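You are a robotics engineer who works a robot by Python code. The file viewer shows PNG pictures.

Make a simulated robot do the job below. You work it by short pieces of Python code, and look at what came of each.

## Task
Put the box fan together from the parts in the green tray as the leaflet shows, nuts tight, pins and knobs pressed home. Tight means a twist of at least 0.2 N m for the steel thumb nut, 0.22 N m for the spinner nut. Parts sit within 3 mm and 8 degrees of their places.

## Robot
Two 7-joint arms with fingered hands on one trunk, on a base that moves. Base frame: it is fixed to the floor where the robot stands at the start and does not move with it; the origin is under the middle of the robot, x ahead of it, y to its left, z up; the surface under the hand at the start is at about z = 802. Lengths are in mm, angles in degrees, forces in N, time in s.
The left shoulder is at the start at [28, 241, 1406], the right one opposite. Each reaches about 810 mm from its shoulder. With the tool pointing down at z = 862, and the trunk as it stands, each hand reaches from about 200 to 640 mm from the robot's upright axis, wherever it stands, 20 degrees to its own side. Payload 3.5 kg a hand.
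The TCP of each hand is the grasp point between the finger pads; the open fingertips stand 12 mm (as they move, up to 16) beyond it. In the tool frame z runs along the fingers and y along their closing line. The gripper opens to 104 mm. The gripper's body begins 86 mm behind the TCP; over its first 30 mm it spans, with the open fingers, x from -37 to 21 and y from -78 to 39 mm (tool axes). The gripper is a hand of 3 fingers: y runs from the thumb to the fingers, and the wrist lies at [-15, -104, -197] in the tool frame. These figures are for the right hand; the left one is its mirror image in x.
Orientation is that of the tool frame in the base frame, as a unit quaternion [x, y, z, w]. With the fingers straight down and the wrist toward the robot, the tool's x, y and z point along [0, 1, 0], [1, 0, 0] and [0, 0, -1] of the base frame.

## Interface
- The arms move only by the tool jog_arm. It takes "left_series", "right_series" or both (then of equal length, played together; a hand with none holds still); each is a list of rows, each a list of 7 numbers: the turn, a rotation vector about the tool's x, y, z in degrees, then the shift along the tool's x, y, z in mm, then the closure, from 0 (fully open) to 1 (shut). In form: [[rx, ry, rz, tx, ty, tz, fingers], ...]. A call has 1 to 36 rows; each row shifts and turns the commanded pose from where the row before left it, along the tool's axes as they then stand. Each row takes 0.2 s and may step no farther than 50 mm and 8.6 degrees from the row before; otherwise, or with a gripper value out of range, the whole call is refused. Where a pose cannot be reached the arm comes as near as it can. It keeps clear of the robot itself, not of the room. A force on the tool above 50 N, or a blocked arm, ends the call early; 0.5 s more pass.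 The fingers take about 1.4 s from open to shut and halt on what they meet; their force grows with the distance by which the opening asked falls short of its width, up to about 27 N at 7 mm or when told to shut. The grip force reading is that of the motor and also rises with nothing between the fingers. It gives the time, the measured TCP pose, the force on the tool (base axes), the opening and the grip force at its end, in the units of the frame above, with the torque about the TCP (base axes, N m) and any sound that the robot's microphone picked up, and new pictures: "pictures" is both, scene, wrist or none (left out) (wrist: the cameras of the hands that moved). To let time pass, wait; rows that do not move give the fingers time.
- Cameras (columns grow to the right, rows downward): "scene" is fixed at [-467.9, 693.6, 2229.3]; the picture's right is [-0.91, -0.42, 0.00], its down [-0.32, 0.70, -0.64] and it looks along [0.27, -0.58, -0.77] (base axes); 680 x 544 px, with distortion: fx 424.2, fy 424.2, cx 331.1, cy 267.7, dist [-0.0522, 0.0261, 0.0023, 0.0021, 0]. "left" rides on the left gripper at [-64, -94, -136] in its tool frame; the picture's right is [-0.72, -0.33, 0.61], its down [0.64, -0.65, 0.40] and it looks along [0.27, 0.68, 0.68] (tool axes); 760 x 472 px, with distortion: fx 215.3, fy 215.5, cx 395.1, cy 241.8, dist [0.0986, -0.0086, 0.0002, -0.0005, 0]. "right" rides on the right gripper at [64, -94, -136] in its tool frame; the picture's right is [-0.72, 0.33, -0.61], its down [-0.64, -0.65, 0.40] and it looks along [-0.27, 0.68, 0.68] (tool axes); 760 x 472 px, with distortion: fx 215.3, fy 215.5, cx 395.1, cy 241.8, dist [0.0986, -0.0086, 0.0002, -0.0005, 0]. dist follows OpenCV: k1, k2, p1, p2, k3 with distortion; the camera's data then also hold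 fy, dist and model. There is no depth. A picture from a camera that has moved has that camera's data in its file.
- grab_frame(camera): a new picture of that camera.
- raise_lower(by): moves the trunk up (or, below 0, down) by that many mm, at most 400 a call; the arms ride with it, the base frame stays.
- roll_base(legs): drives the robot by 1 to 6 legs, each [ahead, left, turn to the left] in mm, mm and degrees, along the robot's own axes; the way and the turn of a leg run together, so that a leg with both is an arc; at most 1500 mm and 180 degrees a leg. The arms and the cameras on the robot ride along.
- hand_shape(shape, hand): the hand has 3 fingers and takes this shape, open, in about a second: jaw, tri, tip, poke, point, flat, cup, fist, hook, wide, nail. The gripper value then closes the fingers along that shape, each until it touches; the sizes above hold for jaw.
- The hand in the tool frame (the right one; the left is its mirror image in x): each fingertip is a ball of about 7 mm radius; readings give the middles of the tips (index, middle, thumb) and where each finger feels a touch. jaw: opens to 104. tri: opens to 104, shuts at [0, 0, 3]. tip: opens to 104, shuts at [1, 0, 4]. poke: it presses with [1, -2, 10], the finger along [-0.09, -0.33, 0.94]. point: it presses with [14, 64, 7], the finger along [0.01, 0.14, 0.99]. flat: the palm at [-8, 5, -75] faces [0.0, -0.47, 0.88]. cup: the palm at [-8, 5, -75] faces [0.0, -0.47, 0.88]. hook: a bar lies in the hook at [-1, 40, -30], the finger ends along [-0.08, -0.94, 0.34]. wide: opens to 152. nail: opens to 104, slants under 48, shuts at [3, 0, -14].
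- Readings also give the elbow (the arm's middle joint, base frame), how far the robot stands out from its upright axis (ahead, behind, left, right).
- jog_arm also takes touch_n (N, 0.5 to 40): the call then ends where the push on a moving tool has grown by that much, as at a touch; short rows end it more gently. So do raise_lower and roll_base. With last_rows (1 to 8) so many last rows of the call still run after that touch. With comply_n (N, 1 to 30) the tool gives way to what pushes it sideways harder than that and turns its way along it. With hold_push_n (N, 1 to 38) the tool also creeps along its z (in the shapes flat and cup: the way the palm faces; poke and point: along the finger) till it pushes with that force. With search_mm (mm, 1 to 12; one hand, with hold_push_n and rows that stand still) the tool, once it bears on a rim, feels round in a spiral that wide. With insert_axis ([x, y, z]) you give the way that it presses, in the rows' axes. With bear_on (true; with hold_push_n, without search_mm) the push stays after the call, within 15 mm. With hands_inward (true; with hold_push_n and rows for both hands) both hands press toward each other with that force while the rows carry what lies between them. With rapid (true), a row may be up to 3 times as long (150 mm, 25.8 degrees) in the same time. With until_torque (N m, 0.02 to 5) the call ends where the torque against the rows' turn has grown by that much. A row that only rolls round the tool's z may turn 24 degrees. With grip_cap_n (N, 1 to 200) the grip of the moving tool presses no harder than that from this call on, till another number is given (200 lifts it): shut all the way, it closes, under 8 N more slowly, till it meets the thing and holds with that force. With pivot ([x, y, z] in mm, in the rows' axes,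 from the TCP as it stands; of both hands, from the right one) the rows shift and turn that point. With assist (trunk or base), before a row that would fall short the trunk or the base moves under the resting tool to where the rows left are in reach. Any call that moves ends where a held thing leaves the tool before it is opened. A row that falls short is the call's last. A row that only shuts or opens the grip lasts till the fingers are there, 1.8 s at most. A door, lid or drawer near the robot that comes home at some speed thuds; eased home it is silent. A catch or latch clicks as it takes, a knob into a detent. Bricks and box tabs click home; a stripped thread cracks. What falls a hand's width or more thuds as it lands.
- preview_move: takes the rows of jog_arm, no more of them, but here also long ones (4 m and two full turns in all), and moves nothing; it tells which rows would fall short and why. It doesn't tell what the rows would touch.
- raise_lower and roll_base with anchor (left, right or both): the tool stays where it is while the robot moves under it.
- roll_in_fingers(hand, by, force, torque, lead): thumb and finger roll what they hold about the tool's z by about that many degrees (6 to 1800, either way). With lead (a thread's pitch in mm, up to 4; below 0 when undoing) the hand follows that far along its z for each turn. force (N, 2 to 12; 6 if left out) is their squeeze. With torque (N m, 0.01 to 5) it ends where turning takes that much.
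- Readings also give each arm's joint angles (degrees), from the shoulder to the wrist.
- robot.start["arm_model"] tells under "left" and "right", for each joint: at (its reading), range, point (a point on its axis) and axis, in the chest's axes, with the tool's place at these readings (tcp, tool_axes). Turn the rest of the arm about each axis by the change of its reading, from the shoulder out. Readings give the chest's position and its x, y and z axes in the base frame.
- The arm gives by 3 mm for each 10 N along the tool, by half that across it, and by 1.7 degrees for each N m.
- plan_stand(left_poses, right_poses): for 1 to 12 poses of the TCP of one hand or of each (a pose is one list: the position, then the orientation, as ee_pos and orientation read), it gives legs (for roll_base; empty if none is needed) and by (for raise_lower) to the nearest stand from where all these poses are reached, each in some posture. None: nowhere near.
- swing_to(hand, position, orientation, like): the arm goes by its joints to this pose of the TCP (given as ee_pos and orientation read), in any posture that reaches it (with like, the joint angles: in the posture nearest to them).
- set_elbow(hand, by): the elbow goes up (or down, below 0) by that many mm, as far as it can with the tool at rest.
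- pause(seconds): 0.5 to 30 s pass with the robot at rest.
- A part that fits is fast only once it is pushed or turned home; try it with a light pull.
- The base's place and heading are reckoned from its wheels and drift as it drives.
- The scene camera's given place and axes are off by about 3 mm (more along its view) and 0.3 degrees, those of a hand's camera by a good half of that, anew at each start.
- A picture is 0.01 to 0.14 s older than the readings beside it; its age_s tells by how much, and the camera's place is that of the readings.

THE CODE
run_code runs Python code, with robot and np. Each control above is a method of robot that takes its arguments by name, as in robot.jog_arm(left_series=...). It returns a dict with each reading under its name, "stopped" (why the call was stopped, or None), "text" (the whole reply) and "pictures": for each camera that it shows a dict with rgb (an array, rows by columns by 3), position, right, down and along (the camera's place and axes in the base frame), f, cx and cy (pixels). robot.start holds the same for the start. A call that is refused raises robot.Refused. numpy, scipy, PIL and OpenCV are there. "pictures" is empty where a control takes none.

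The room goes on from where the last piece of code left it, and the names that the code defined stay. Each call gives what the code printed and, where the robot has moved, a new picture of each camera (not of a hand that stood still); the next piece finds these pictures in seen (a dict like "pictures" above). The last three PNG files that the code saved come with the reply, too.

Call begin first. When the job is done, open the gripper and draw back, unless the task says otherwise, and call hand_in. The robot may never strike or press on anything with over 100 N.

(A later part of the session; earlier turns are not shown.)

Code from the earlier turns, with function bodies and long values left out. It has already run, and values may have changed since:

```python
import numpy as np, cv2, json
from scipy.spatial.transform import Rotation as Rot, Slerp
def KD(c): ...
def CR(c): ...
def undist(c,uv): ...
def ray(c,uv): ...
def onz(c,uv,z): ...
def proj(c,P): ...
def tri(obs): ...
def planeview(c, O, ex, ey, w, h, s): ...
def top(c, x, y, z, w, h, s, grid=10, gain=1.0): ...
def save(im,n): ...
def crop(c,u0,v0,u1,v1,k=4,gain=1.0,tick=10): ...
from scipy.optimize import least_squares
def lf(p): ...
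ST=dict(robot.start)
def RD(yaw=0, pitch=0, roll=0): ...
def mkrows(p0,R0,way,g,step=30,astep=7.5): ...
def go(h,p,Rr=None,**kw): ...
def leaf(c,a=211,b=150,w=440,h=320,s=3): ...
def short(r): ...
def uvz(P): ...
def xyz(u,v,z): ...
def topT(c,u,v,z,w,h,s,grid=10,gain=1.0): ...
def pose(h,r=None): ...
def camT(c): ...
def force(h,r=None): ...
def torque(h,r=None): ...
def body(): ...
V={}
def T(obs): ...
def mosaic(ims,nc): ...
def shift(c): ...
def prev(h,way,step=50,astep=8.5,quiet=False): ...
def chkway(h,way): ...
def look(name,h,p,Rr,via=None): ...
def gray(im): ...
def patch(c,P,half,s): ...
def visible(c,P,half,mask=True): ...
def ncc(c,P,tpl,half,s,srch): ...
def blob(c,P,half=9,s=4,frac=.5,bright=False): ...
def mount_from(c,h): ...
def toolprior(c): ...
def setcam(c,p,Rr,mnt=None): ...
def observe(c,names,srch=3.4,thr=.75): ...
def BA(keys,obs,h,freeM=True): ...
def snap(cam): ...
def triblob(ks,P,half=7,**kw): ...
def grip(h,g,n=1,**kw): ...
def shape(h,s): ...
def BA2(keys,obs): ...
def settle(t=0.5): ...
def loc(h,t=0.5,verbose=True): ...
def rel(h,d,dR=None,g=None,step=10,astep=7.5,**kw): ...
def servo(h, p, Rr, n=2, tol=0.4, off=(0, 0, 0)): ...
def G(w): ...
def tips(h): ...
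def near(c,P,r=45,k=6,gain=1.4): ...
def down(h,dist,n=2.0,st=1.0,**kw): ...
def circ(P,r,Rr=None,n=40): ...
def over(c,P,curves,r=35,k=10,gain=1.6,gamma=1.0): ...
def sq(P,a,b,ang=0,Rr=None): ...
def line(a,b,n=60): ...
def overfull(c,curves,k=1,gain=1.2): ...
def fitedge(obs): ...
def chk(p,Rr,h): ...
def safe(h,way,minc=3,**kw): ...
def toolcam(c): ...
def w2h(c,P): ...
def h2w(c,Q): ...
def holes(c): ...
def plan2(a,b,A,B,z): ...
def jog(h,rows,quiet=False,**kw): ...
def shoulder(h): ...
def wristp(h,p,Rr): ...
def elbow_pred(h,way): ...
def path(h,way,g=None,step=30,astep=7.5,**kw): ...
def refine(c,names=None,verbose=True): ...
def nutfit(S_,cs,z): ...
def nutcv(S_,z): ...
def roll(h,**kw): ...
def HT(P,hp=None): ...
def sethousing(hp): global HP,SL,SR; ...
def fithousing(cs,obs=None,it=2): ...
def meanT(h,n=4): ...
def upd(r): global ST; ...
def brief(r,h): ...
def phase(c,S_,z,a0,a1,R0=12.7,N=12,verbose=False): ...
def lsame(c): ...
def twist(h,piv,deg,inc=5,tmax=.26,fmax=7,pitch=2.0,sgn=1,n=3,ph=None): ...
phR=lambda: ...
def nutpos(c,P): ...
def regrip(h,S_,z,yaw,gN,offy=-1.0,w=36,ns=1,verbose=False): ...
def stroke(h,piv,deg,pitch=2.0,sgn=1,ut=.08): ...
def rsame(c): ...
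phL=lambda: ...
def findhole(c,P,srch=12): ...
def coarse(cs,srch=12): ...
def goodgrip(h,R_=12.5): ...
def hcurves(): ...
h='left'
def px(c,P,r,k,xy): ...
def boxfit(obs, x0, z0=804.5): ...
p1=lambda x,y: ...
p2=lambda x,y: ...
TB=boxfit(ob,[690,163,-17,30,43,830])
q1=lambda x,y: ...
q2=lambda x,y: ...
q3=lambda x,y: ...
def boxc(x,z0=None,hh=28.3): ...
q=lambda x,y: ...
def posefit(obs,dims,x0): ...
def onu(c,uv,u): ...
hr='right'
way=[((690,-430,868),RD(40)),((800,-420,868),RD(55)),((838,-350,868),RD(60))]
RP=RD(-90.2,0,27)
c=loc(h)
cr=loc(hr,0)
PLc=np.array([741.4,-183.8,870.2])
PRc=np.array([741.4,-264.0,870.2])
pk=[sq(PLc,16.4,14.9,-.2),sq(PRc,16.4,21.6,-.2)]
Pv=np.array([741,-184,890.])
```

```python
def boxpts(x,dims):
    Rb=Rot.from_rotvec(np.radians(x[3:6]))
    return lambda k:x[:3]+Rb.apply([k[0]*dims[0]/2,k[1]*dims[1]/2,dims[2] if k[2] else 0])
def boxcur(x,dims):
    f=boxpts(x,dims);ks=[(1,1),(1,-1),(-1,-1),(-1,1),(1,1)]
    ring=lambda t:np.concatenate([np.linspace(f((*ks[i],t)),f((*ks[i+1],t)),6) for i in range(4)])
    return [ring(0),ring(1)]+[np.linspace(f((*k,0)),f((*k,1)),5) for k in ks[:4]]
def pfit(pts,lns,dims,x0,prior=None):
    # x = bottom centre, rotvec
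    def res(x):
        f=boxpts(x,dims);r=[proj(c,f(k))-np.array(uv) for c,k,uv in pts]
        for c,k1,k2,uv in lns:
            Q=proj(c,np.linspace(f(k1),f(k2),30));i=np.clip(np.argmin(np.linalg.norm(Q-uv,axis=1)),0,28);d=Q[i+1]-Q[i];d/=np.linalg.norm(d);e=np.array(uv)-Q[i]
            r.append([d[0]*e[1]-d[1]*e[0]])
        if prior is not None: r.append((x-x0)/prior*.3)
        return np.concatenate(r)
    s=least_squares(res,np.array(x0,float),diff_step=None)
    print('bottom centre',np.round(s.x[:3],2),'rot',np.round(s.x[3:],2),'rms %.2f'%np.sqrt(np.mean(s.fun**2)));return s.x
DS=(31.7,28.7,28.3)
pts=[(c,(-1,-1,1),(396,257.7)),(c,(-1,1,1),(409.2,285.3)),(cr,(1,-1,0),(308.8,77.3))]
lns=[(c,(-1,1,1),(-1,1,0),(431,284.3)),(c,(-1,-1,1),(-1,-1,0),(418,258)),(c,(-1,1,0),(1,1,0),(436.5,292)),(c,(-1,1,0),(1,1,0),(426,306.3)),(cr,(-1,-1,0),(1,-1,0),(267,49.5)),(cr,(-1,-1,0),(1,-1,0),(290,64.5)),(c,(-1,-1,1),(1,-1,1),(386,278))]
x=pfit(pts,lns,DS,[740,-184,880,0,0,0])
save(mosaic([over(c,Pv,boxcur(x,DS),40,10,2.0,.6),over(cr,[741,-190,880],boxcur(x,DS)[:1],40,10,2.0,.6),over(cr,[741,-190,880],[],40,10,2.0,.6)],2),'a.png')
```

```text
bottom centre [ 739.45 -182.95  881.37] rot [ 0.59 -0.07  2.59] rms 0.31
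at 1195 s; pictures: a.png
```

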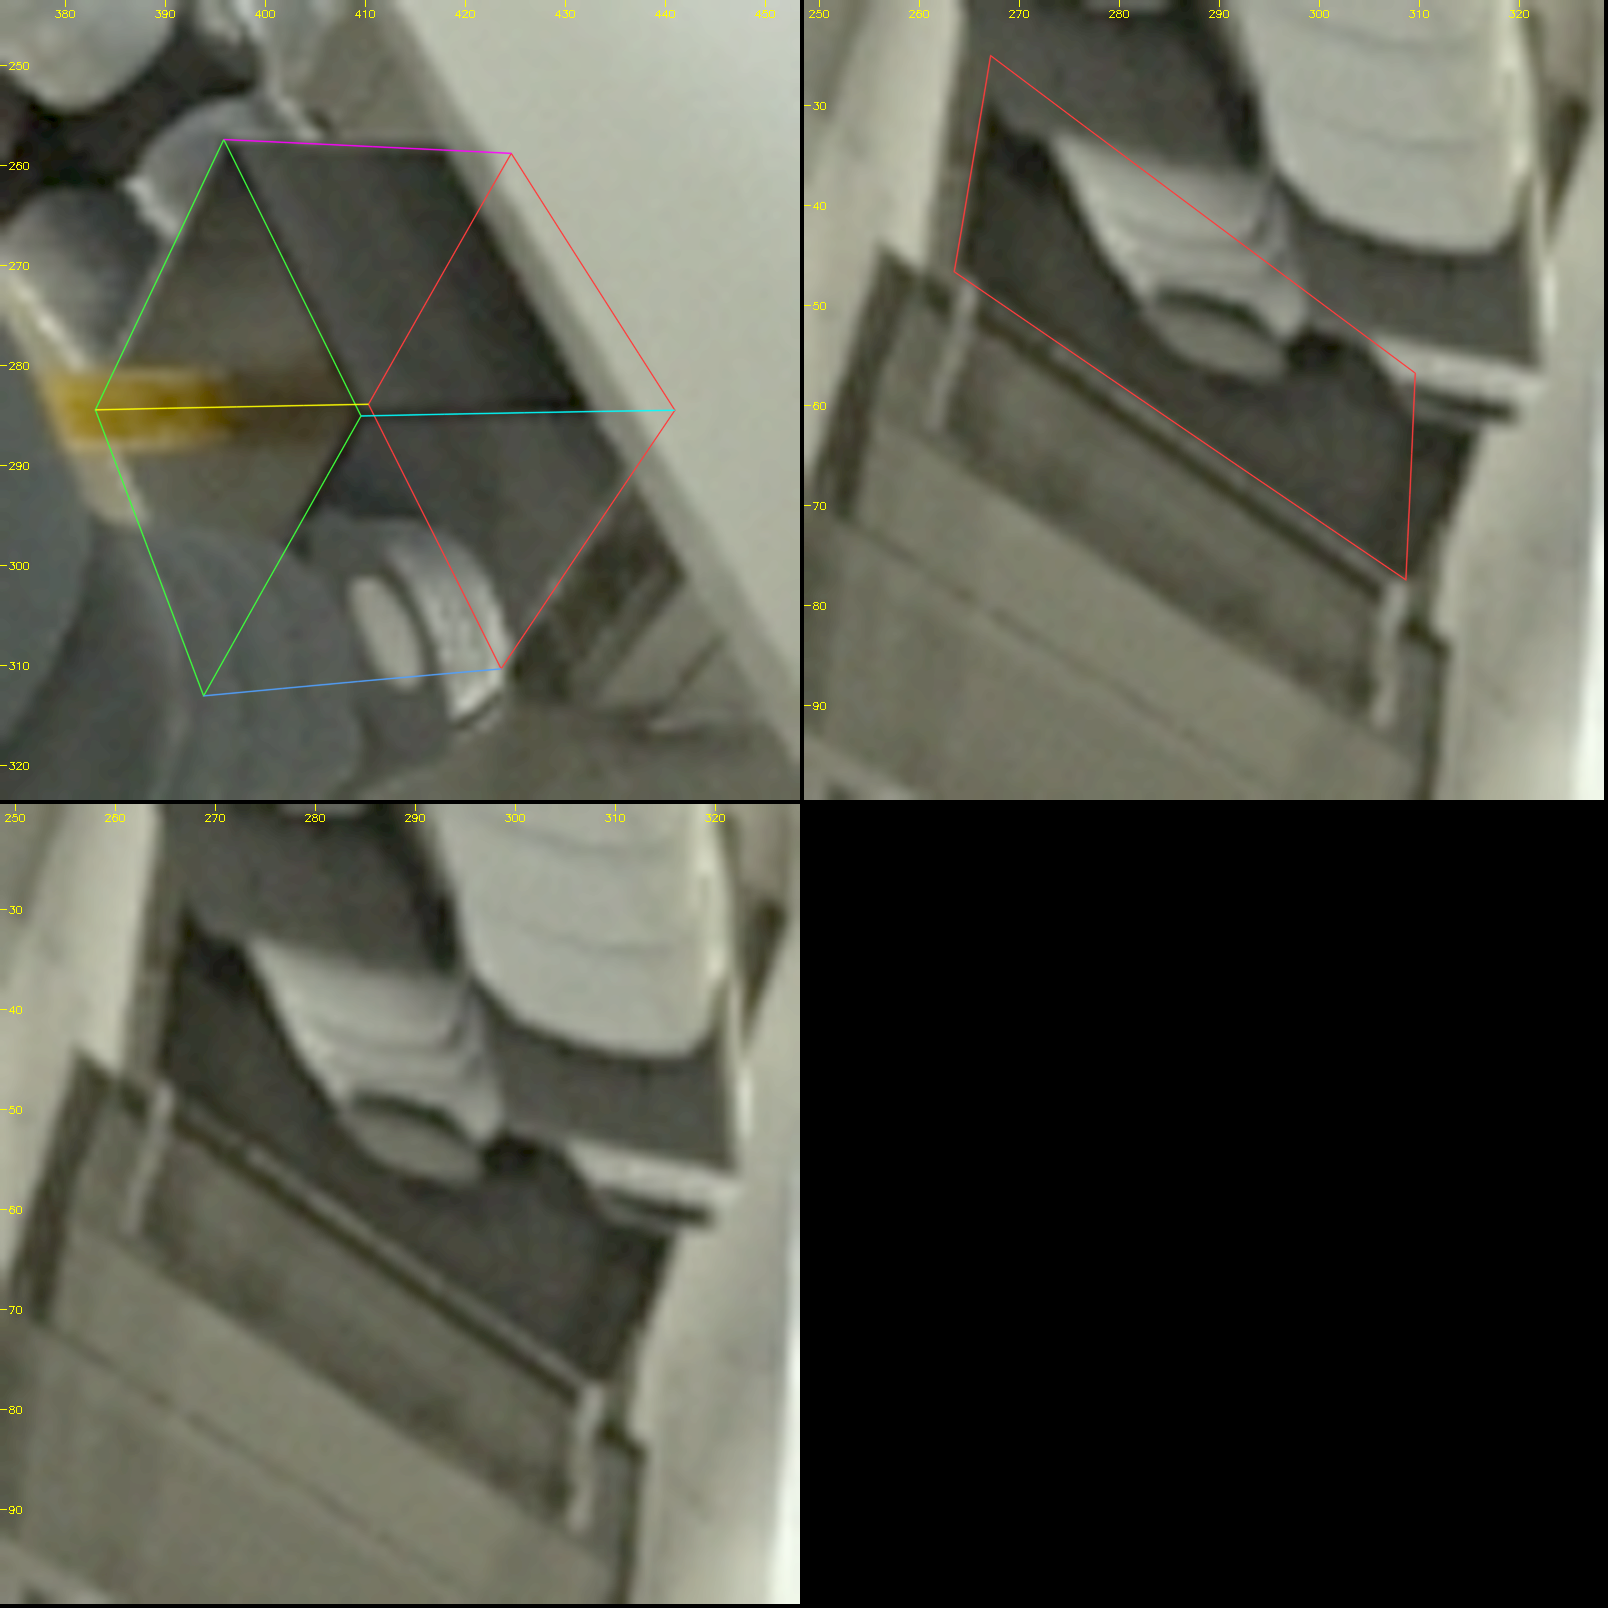

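```python
def mv(h,d,rv=None,piv=None,**kw):
    # move held part: shift d, turn rv (deg, table axes) about piv
    p0,R0=pose(h);dR=Rot.from_rotvec(np.radians(rv)) if rv is not None else None
    d=np.array(d,float)
    if dR is not None and piv is not None: d=d+dR.apply(p0-piv)-(p0-piv)
    return rel(h,d,dR,**kw)
mv(h,[1.7,-.85,-8.5],[-.4,0,-2.3],x[:3],step=3,touch_n=2)
c=loc(h);cr=loc(hr,0)
x=np.r_[x[:3]+[1.7,-.85,-8.5],.2,0,.3]
save(mosaic([over(c,Pv,boxcur(x,DS),40,10,2.0,.6),over(cr,[741,-190,875],boxcur(x,DS)[:1],35,11,2.0,.6),over(cr,[741,-190,875],[],35,11,2.0,.6)],2),'a.png')
```

```text
t1196.3 left p [ 741.1 -184.8  895.3] yaw -92.2 z [0.454, -0.027, -0.891] F [ 0.6  0.7 -0.3] T [0.   0.04 0.02] w 24.1 gf 12.0 el [ 532.  163. 1048.] touch [[-5.5, 14.6, 4.2], [9.5, 14.1, 4.7], [-0.8, -14.5, 3.5]] 
  refine n=5 med 0.16 corr [ 0.33  0.07 -0.15  0.02  0.2  -0.05] tool [ 741.21 -184.41  894.83]
  refine n=3 med 0.25 corr [ 1.83 -0.1   0.71  0.01  0.16 -0.21] tool [ 835.97 -364.66  867.73]
at 1197 s; pictures: scene, left, a.png
```

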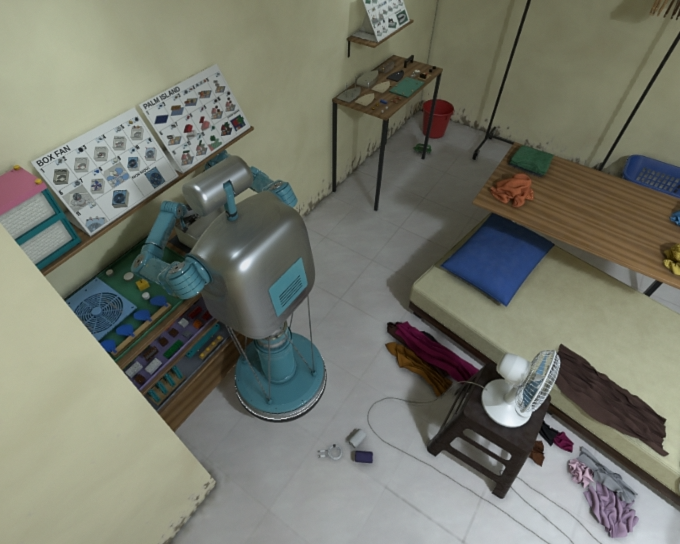

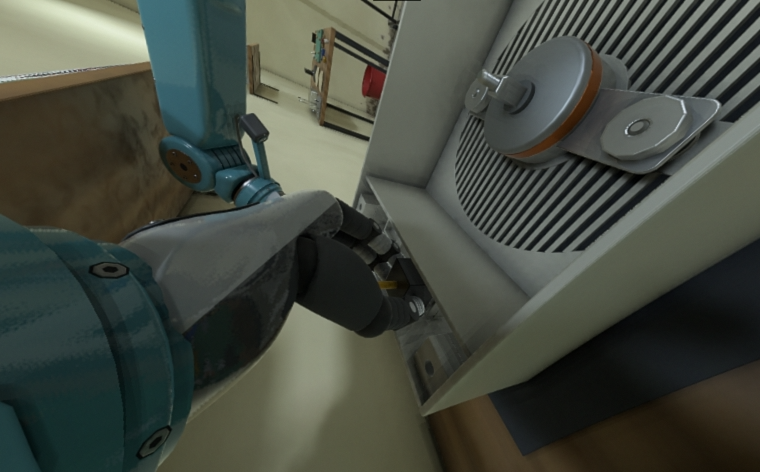

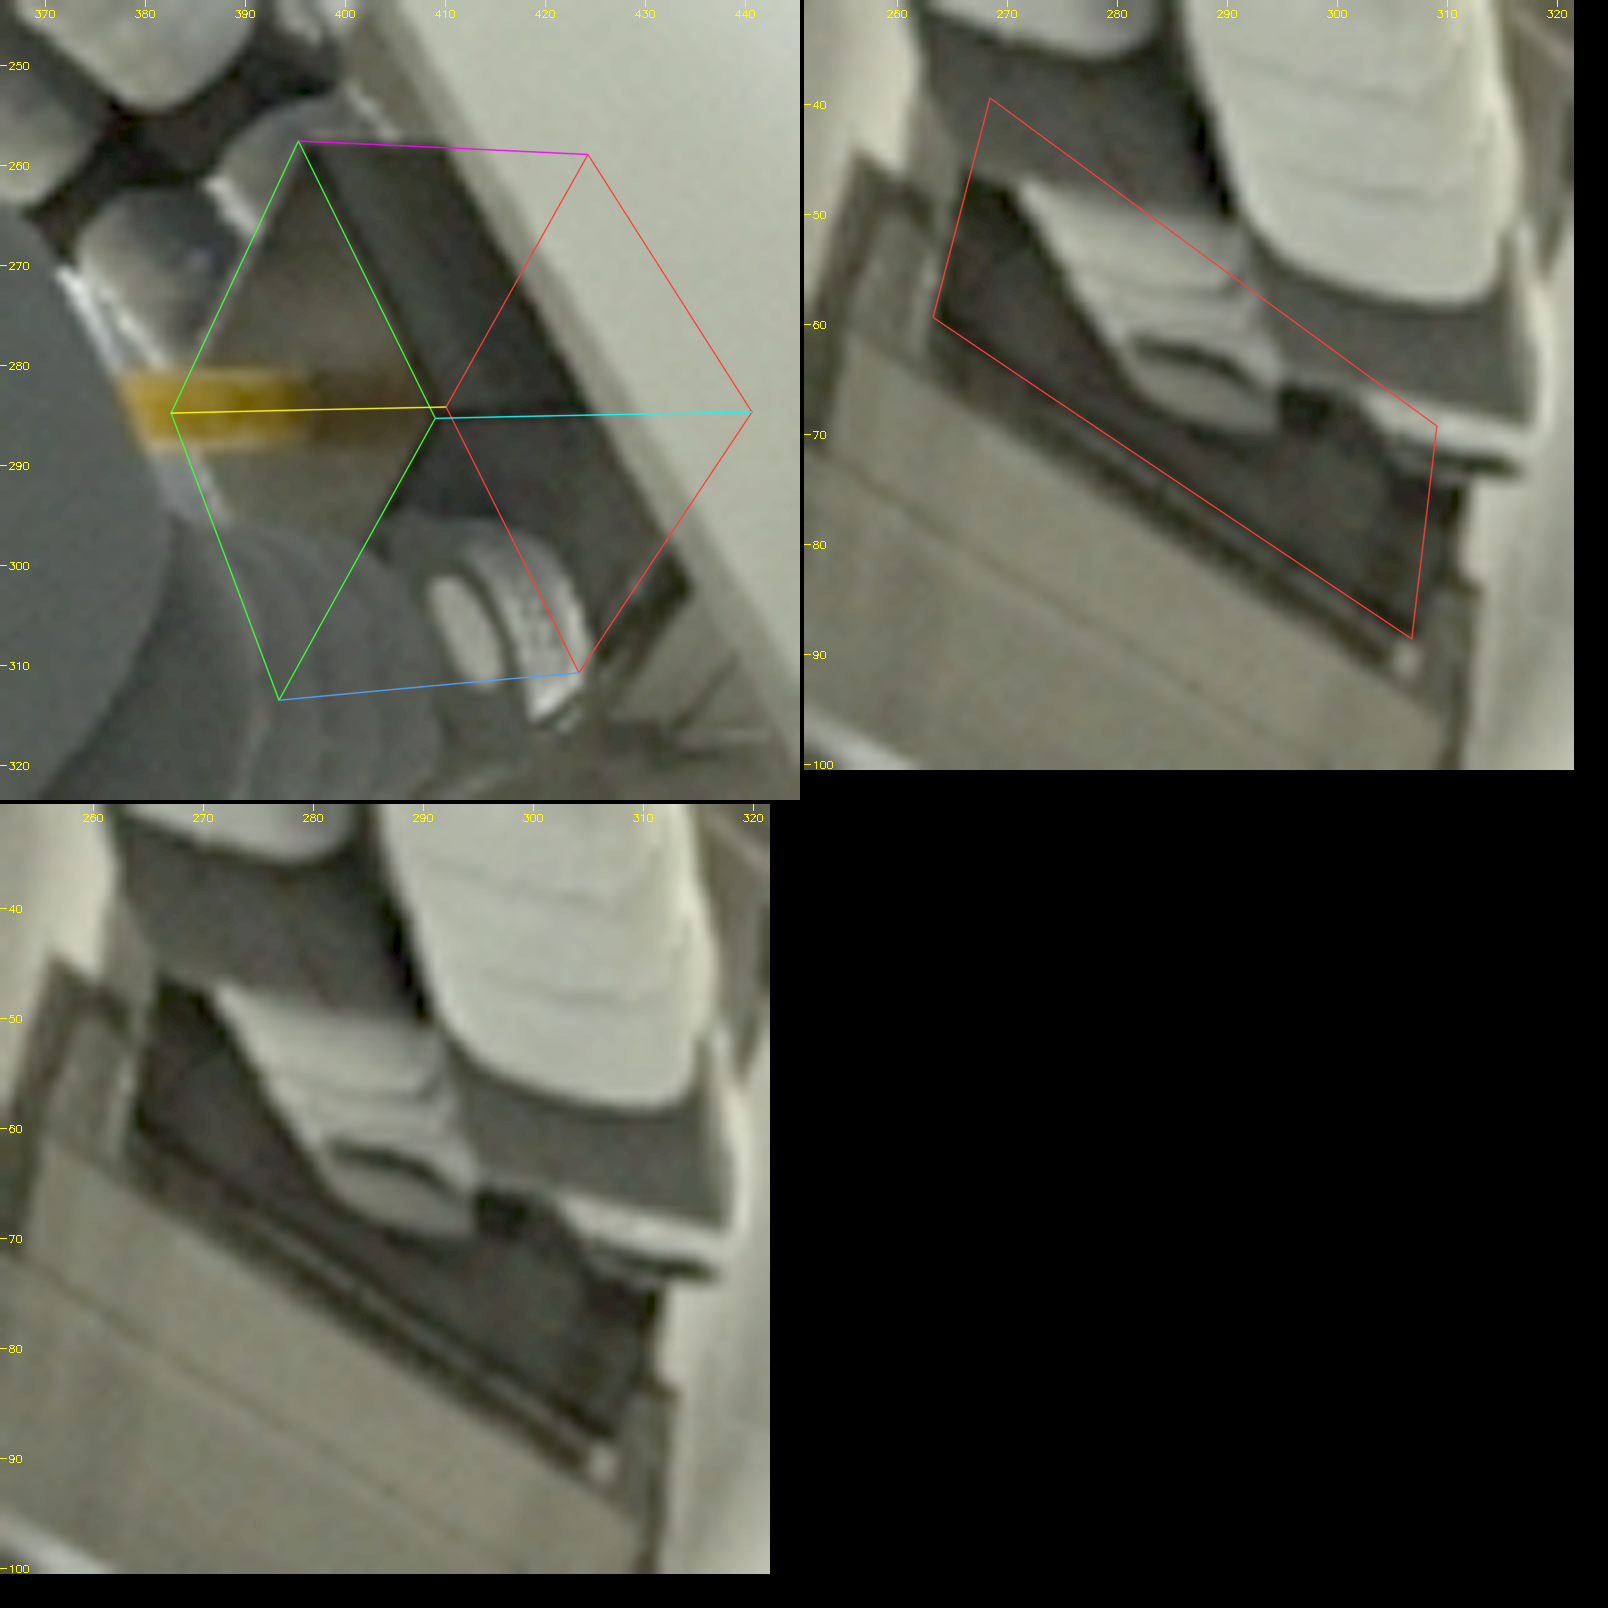

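```python
down(h,12,2.0,.75)
c=loc(h);cr=loc(hr,0)
save(mosaic([over(c,Pv,[],40,10,2.0,.6),over(cr,[741,-190,875],[],35,11,2.0,.6)],2),'a.png')
```

```text
t1200.7 left p [ 740.2 -184.9  887.1] yaw -92.2 z [0.454, -0.027, -0.891] F [-0.4 -0.3  0.1] T [-0.04 -0.01 -0.04] w 24.4 gf 12.1 el [ 530.  163. 1041.] touch [[-5.0, 14.6, 4.3], [9.8, 14.0, 3.6], [-0.1, -14.0, 4.0]] STOP:stopped in row 16 (left hand): the force on the tool changed by as much as was asked; the commanded pose now l
  refine n=4 med 0.16 corr [ 1.13  0.92 -1.19  0.13  0.08 -0.03] tool [ 741.21 -184.04  885.71]
  refine n=3 med 0.05 corr [ 1.69 -0.05  0.48  0.02  0.15 -0.13] tool [ 835.72 -364.59  867.61]
at 1201 s; pictures: scene, left, a.png
```

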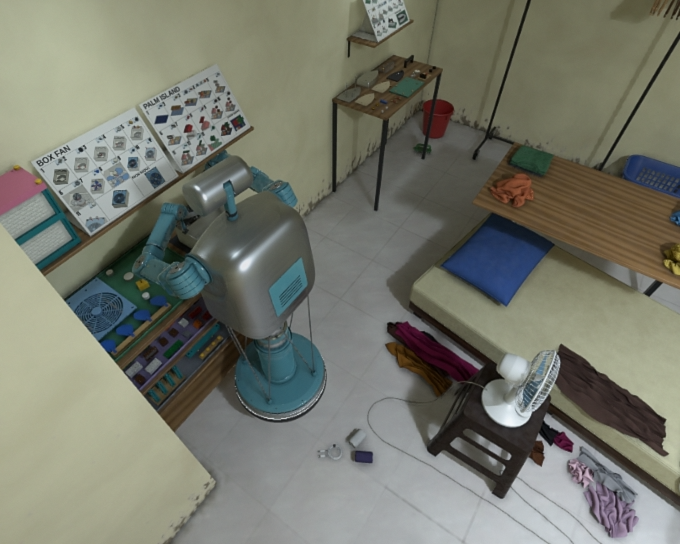

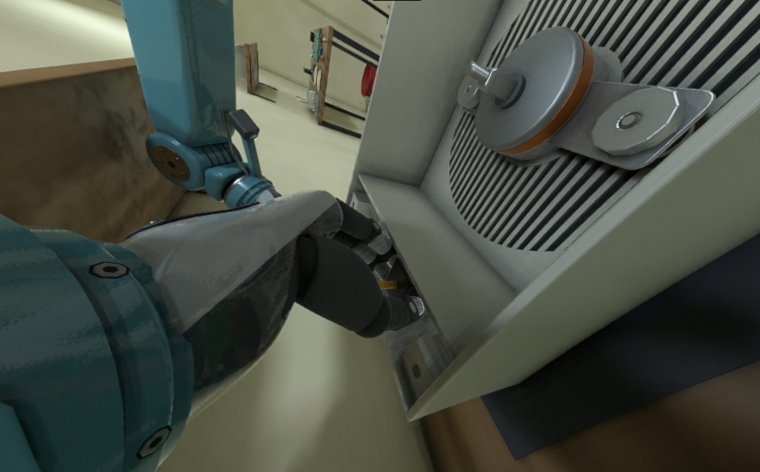

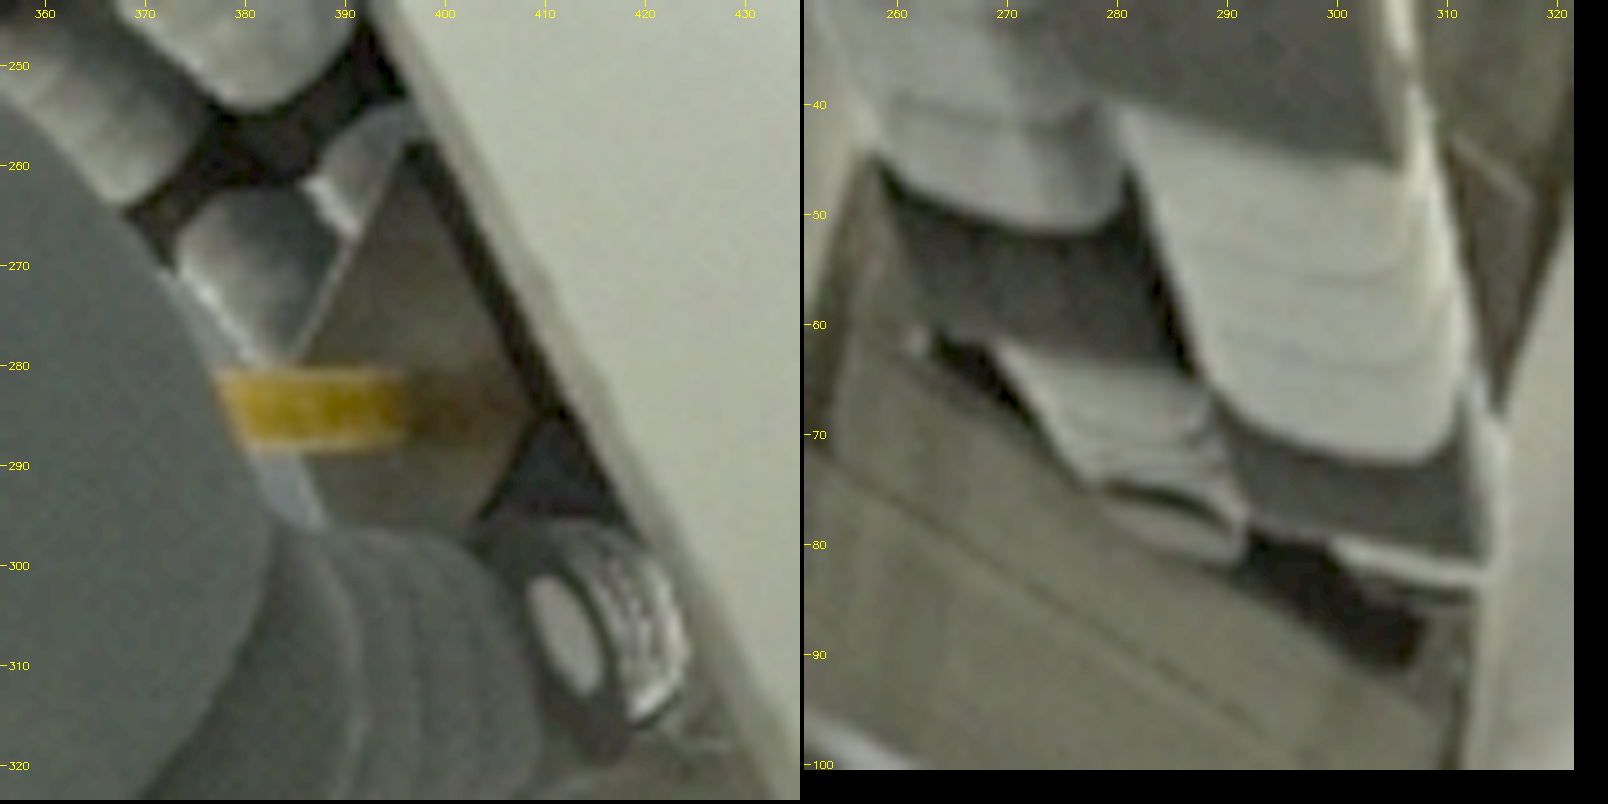

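```python
for i in range(4):
    r=rel(h,[0,0,-1.0],quiet=True);r=grip(h,1.0,3,quiet=True);brief(r,h)
    if force(h,r)[2]>8: break
c=loc(h)
```

```text
t1202.2 left p [ 740.1 -184.9  886.9] yaw -92.2 z [0.455, -0.027, -0.89] F [ 0.1 -0.1  2. ] T [0.01 0.   0.04] w 24.4 gf 11.9 el [ 530.  165. 1038.] touch [[-5.7, 15.8, 4.0], [10.2, 14.2, 4.0], [0.2, -14.3, 3.8]] 
t1203.3 left p [ 740.  -185.   886.6] yaw -92.2 z [0.455, -0.027, -0.89] F [0. 0. 4.] T [-0.05 -0.01  0.03] w 24.5 gf 12.0 el [ 530.  166. 1043.] touch [[-5.6, 14.9, 3.5], [10.0, 13.9, 4.1], [-0.2, -15.1, 2.3]] 
t1204.5 left p [ 741.7 -184.5  885. ] yaw -92.1 z [0.456, -0.026, -0.889] F [0.8 0.6 5.8] T [-0.03 -0.03  0.04] w 24.7 gf 12.2 el [ 530.  166. 1043.] touch [[-6.1, 14.0, 3.9], [10.4, 13.9, 4.2], [0.4, -15.4, 2.9]] 
t1205.6 left p [ 741.9 -184.5  885. ] yaw -92.1 z [0.456, -0.026, -0.889] F [-0.8  0.4  6.2] T [ 0.01 -0.04 -0.01] w 24.7 gf 12.1 el [ 530.  166. 1043.] touch [[-6.4, 15.1, 4.2], [9.7, 14.5, 3.9], [-0.2, -15.7, 2.8]] 
  refine n=5 med 0.13 corr [ 0.49  0.1  -0.75  0.06  0.22 -0.1 ] tool [ 741.25 -184.49  884.56]
at 1206 s; pictures: scene
```

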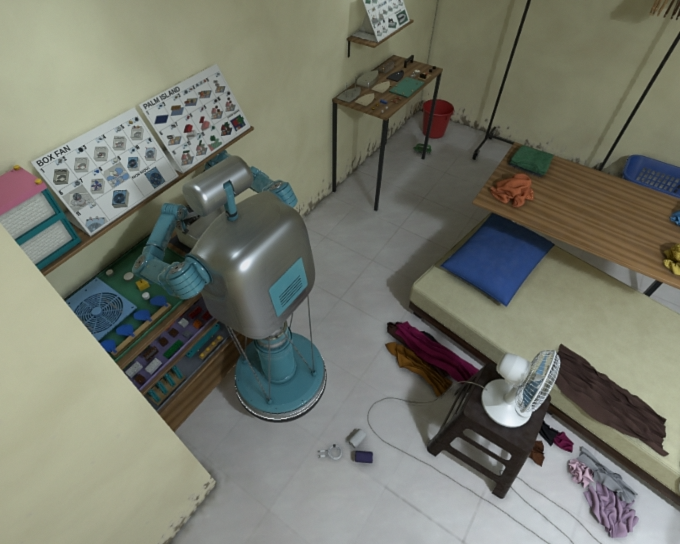

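```python
rel(h,[0,0,3],quiet=True)
grip(h,G(38),2)
safe(h,[((738,-184.5,905),RP),((725,-184,928),RP),((690,-160,945),RP)],step=8)
c=loc(h);cr=loc(hr,0)
xs=np.array([741.4,-183.8,862.3,0,0,-.2])
save(mosaic([over(c,[741,-184,890],boxcur(xs,DS)[1:2],35,11,2.0,.6),over(cr,[741,-184,885],boxcur(xs,DS)[1:2]+pk,42,9,2.0,.6)],2),'a.png')
```

```text
t1207.9 left p [ 741.9 -184.5  885.8] yaw -92.1 z [0.454, -0.025, -0.89] F [-0.1 -0.1  1.2] T [ 0.01 -0.05  0.02] w 38.4 gf 0.0 el [ 526.  166. 1041.]  
t1210.9 left p [ 690.3 -159.6  944.4] yaw -90.1 z [0.452, -0.005, -0.892] F [-0.2  0.1 -0.6] T [-0.01  0.02  0.04] w 38.5 gf 0.1 el [ 535.  198. 1048.]  
  refine n=8 med 0.11 corr [-0.06  0.32 -0.08  0.19  0.06 -0.08] tool [ 689.62 -159.21  944.37]
  refine n=3 med 0.19 corr [ 1.42 -0.05  0.35  0.03  0.16 -0.08] tool [ 835.51 -364.61  867.44]
at 1211 s; pictures: scene, left, a.png
```

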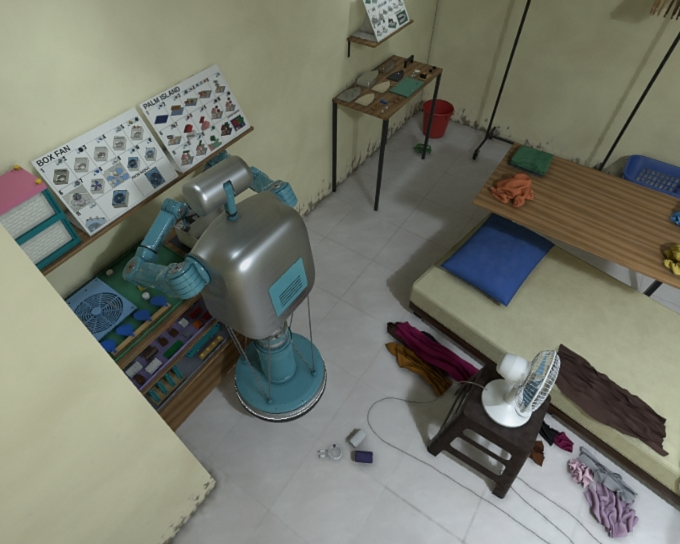

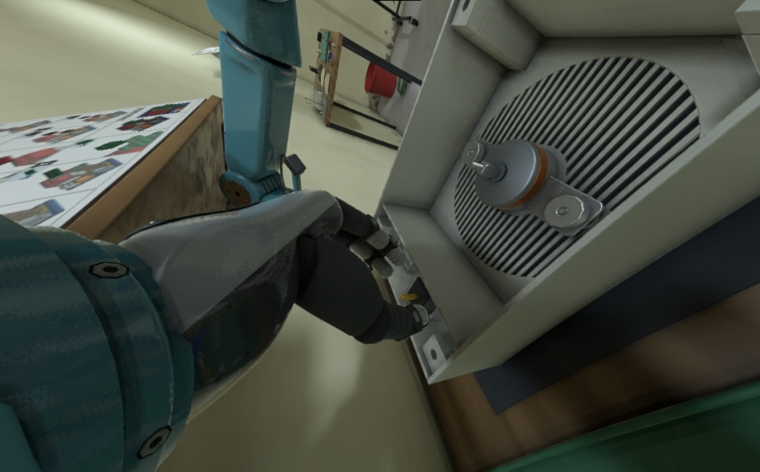

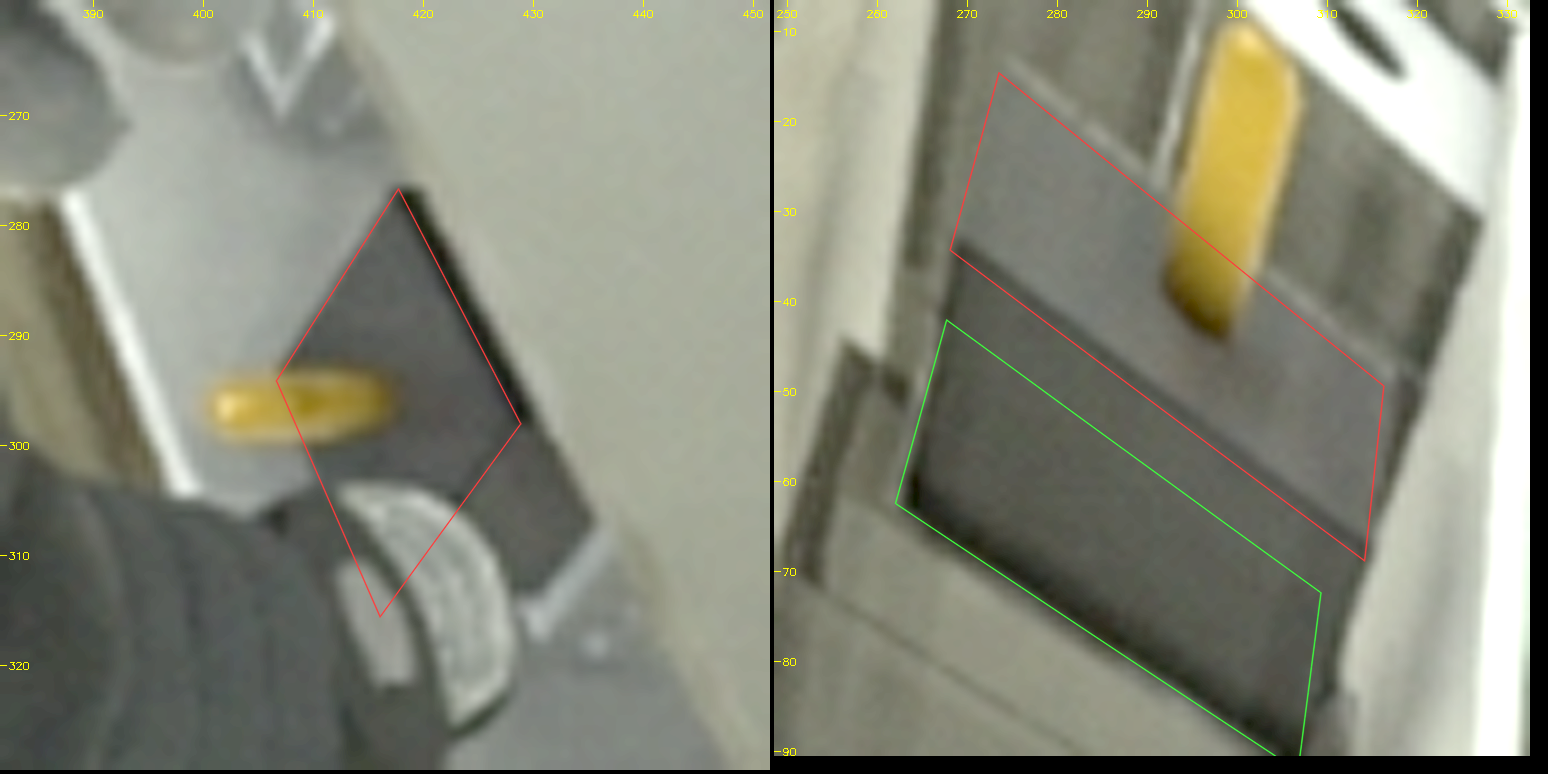

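```python
RTm=RD(-107.3,0,27)
way=[((680,20,945),RD(-90,0,27)),((690,120,900),RD(-100,0,27)),((690.5,160.6,870),RTm)]
print(prev(h,way+[((690.5,160.6,828),RTm)]),chkway(h,way));print(elbow_pred(h,way).max(0))
safe(h,way,g=G(58),step=25)
c=snap(h)
save(over(c,[690.5,160.6,830],boxc(TB),45,9,1.5),'a.png')
```

```text
True 42.28710937547095
[ 530.14  362.8  1045.36]
t1220.9 left p [691.4 160.4 869.3] yaw -107.4 z [0.436, -0.141, -0.889] F [-1.2 -0.   0.1] T [-0.02 -0.02  0.  ] w 57.2 gf 0.2 el [393. 348. 968.]
at 1221 s; pictures: scene, left, a.png
```

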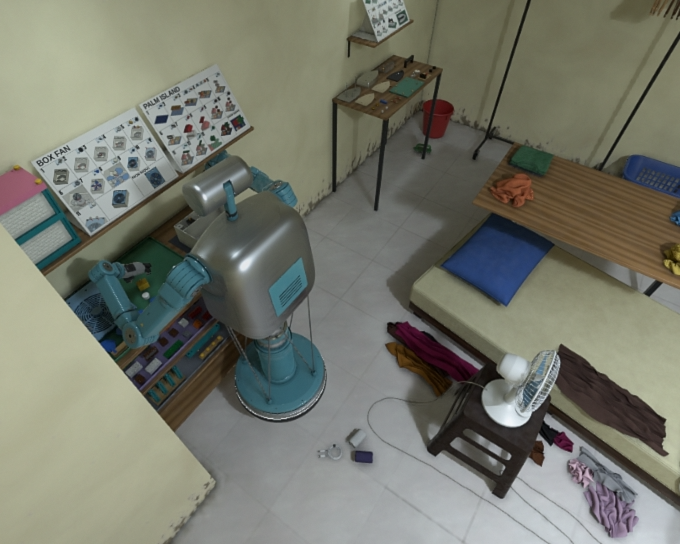

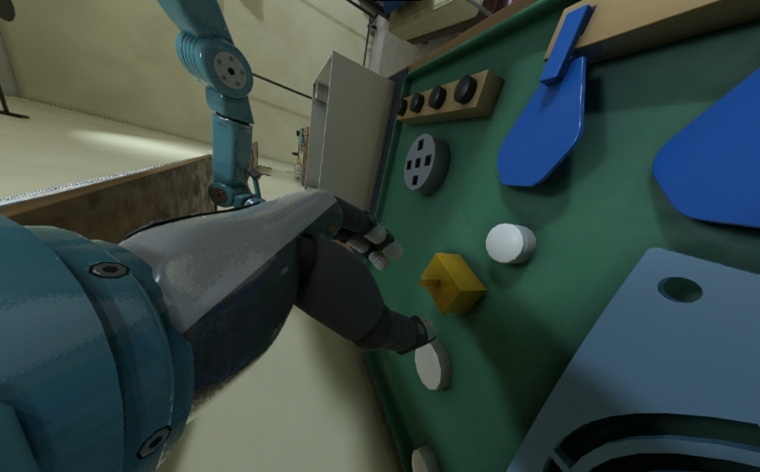

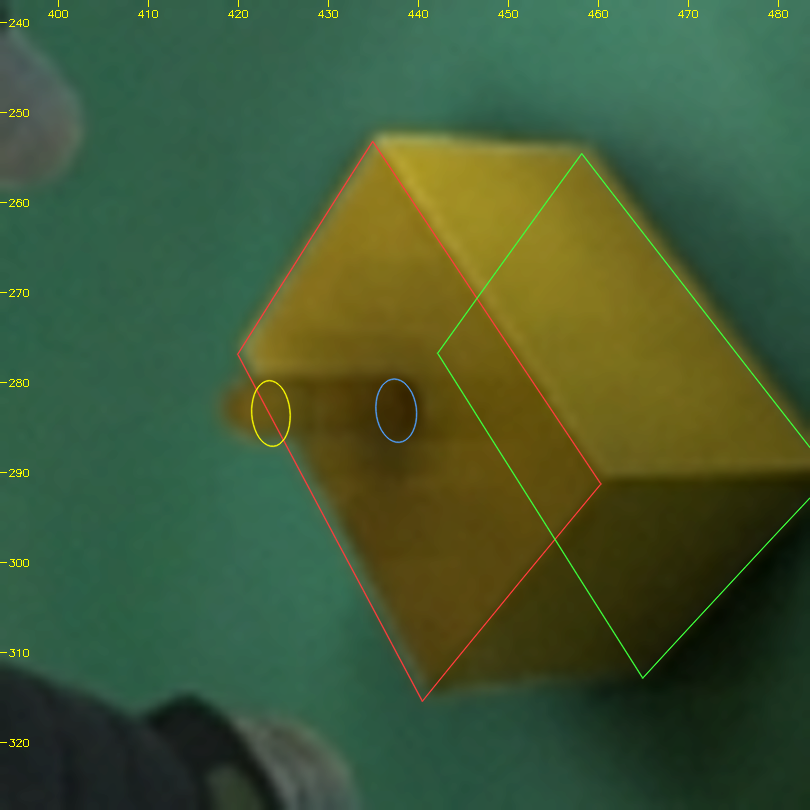

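```python
safe(h,[((690.3,160.4,828),RTm)],step=4,touch_n=2.5)
grip(h,1.0,3,grip_cap_n=7);tips(h)
grip(h,1.0,2,grip_cap_n=13);tips(h)
rel(h,[0,0,25],step=6)
cg2=snap(h)
save(near(cg2,[690.5,160.6,850],45,9,1.6),'a.png')
```

```text
t1223.5 left p [689.5 161.  828. ] yaw -107.4 z [0.432, -0.132, -0.892] F [-0.4  0.3 -1. ] T [ 0.04 -0.01  0.01] w 57.2 gf 0.0 el [382. 344. 952.]  
t1225.1 left p [689.5 161.  828.1] yaw -107.4 z [0.432, -0.132, -0.892] F [0.1 0.  0. ] T [-0.01 -0.01 -0.01] w 38.5 gf 6.5 el [382. 344. 952.] touch [[-6.3, 19.7, 3.7], [10.8, 20.1, 4.3], [-0.3, -21.9, 3.4]] 
  tips [[-6.1, 25.1, 3.7], [11.4, 25.0, 3.6], [0.3, -28.6, 2.6]]
t1225.7 left p [689.5 160.9 828.2] yaw -107.4 z [0.432, -0.132, -0.892] F [-0.1  0.1 -0. ] T [ 0.02 -0.04 -0.01] w 36.3 gf 13.0 el [382. 344. 952.] touch [[-5.3, 20.1, 4.4], [11.7, 19.7, 3.8], [0.2, -23.5, 3.0]] 
  tips [[-5.0, 24.9, 3.6], [11.4, 25.0, 3.6], [-0.3, -26.9, 3.0]]
t1227.1 left p [689.4 159.9 853.4] yaw -107.4 z [0.432, -0.132, -0.892] F [-0.7 -0.  -0.8] T [0.01 0.   0.01] w 36.5 gf 13.2 el [385. 347. 963.] touch [[-6.6, 20.3, 4.0], [10.4, 20.2, 4.0], [0.2, -22.7, 3.2]]
at 1227 s; pictures: scene, left, a.png
```

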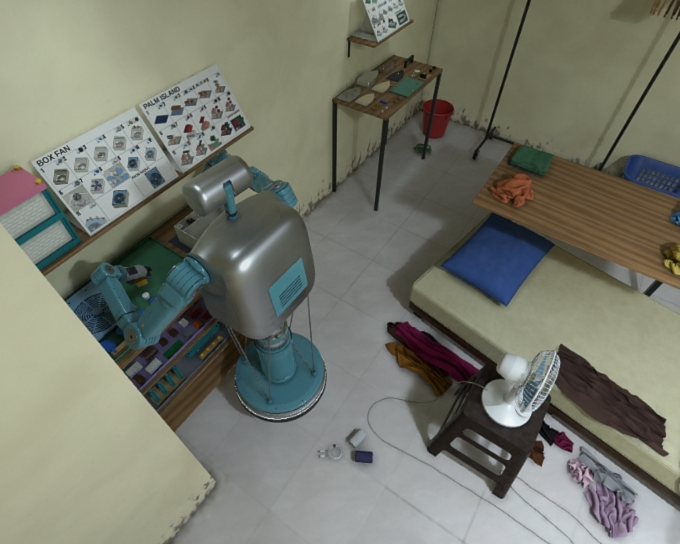

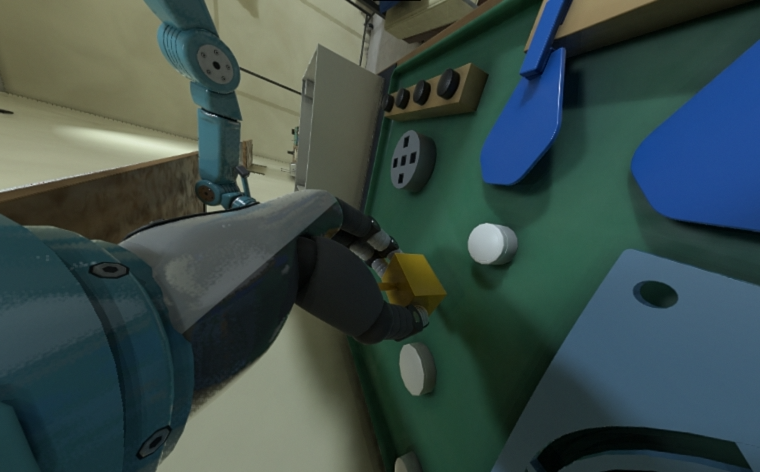

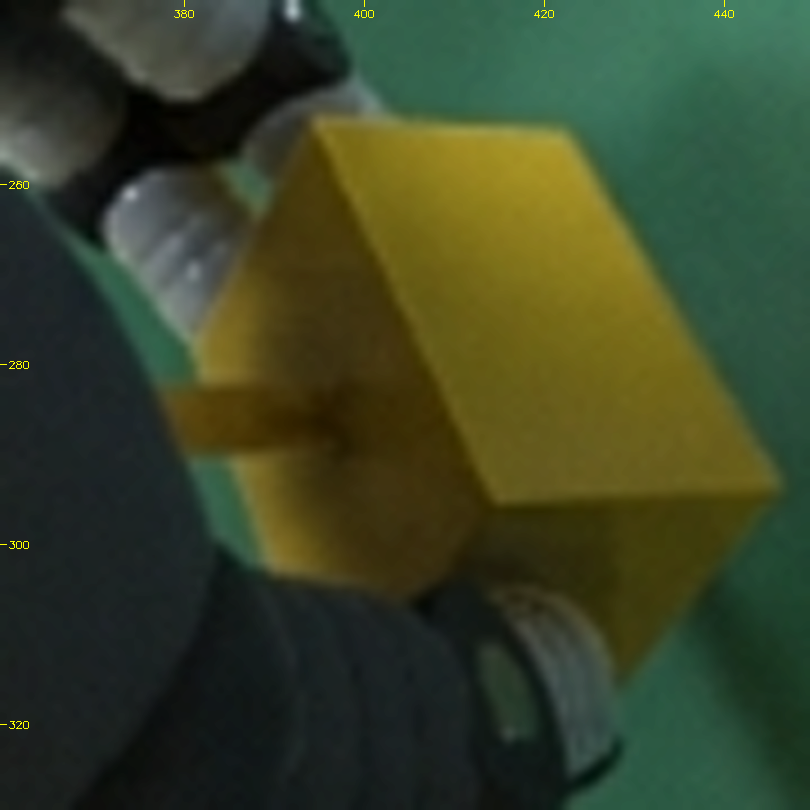

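```python
RP=RD(-91.5,0,27)
safe(h,[((690,120,900),RD(-100,0,27)),((680,20,945),RD(-90,0,27)),((680,-263,945),RP)],step=25)
safe(h,[((720,-263,927),RP),((738,-263,922),RP)],step=10,touch_n=3)
safe(h,[((740.5,-263,908),RP)],step=3,touch_n=2)
c=loc(h);cr=loc(hr,0)
Pv=np.array([741,-264,895.])
DT=(32.05,42.2,28.3)
x0=np.r_[c['tool'][0]+[0,1.5,-23.5],0,0,0]
save(mosaic([over(c,Pv,[],45,9,1.7,.7),over(cr,Pv+[0,-10,-10],pk,55,8,1.7,.7)],2),'a.png')
```

```text
t1235.4 left p [ 682.5 -263.1  944.9] yaw -91.5 z [0.449, -0.008, -0.893] F [-0.1 -0.  -0.1] T [0.04 0.02 0.03] w 36.5 gf 13.3 el [ 525.   99. 1059.] touch [[-5.8, 20.5, 3.6], [10.8, 20.1, 3.5], [-0.1, -21.3, 2.7]] 
t1238.2 left p [ 737.6 -264.   922.3] yaw -91.5 z [0.457, -0.014, -0.889] F [ 0.3 -0.5 -1. ] T [ 0.03 -0.    0.01] w 36.5 gf 13.2 el [ 536.   94. 1093.] touch [[-6.5, 20.9, 4.2], [11.1, 20.0, 5.2], [0.7, -21.7, 2.6]] 
t1239.5 left p [ 739.8 -262.3  907.4] yaw -91.6 z [0.457, -0.017, -0.889] F [ 0.5 -0.5  0.5] T [-0.01  0.01  0.  ] w 36.5 gf 13.0 el [ 542.   93. 1108.] touch [[-6.2, 19.6, 4.2], [11.5, 20.1, 4.0], [-0.4, -21.5, 2.1]] 
  refine n=5 med 0.39 corr [ 0.1   0.6  -0.9   0.19  0.25 -0.16] tool [ 740.13 -261.23  907.19]
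  refine n=3 med 0.14 corr [ 1.88 -0.02  0.55 -0.01  0.13 -0.07] tool [ 835.95 -364.38  867.64]
at 1240 s; pictures: scene, left, a.png
```

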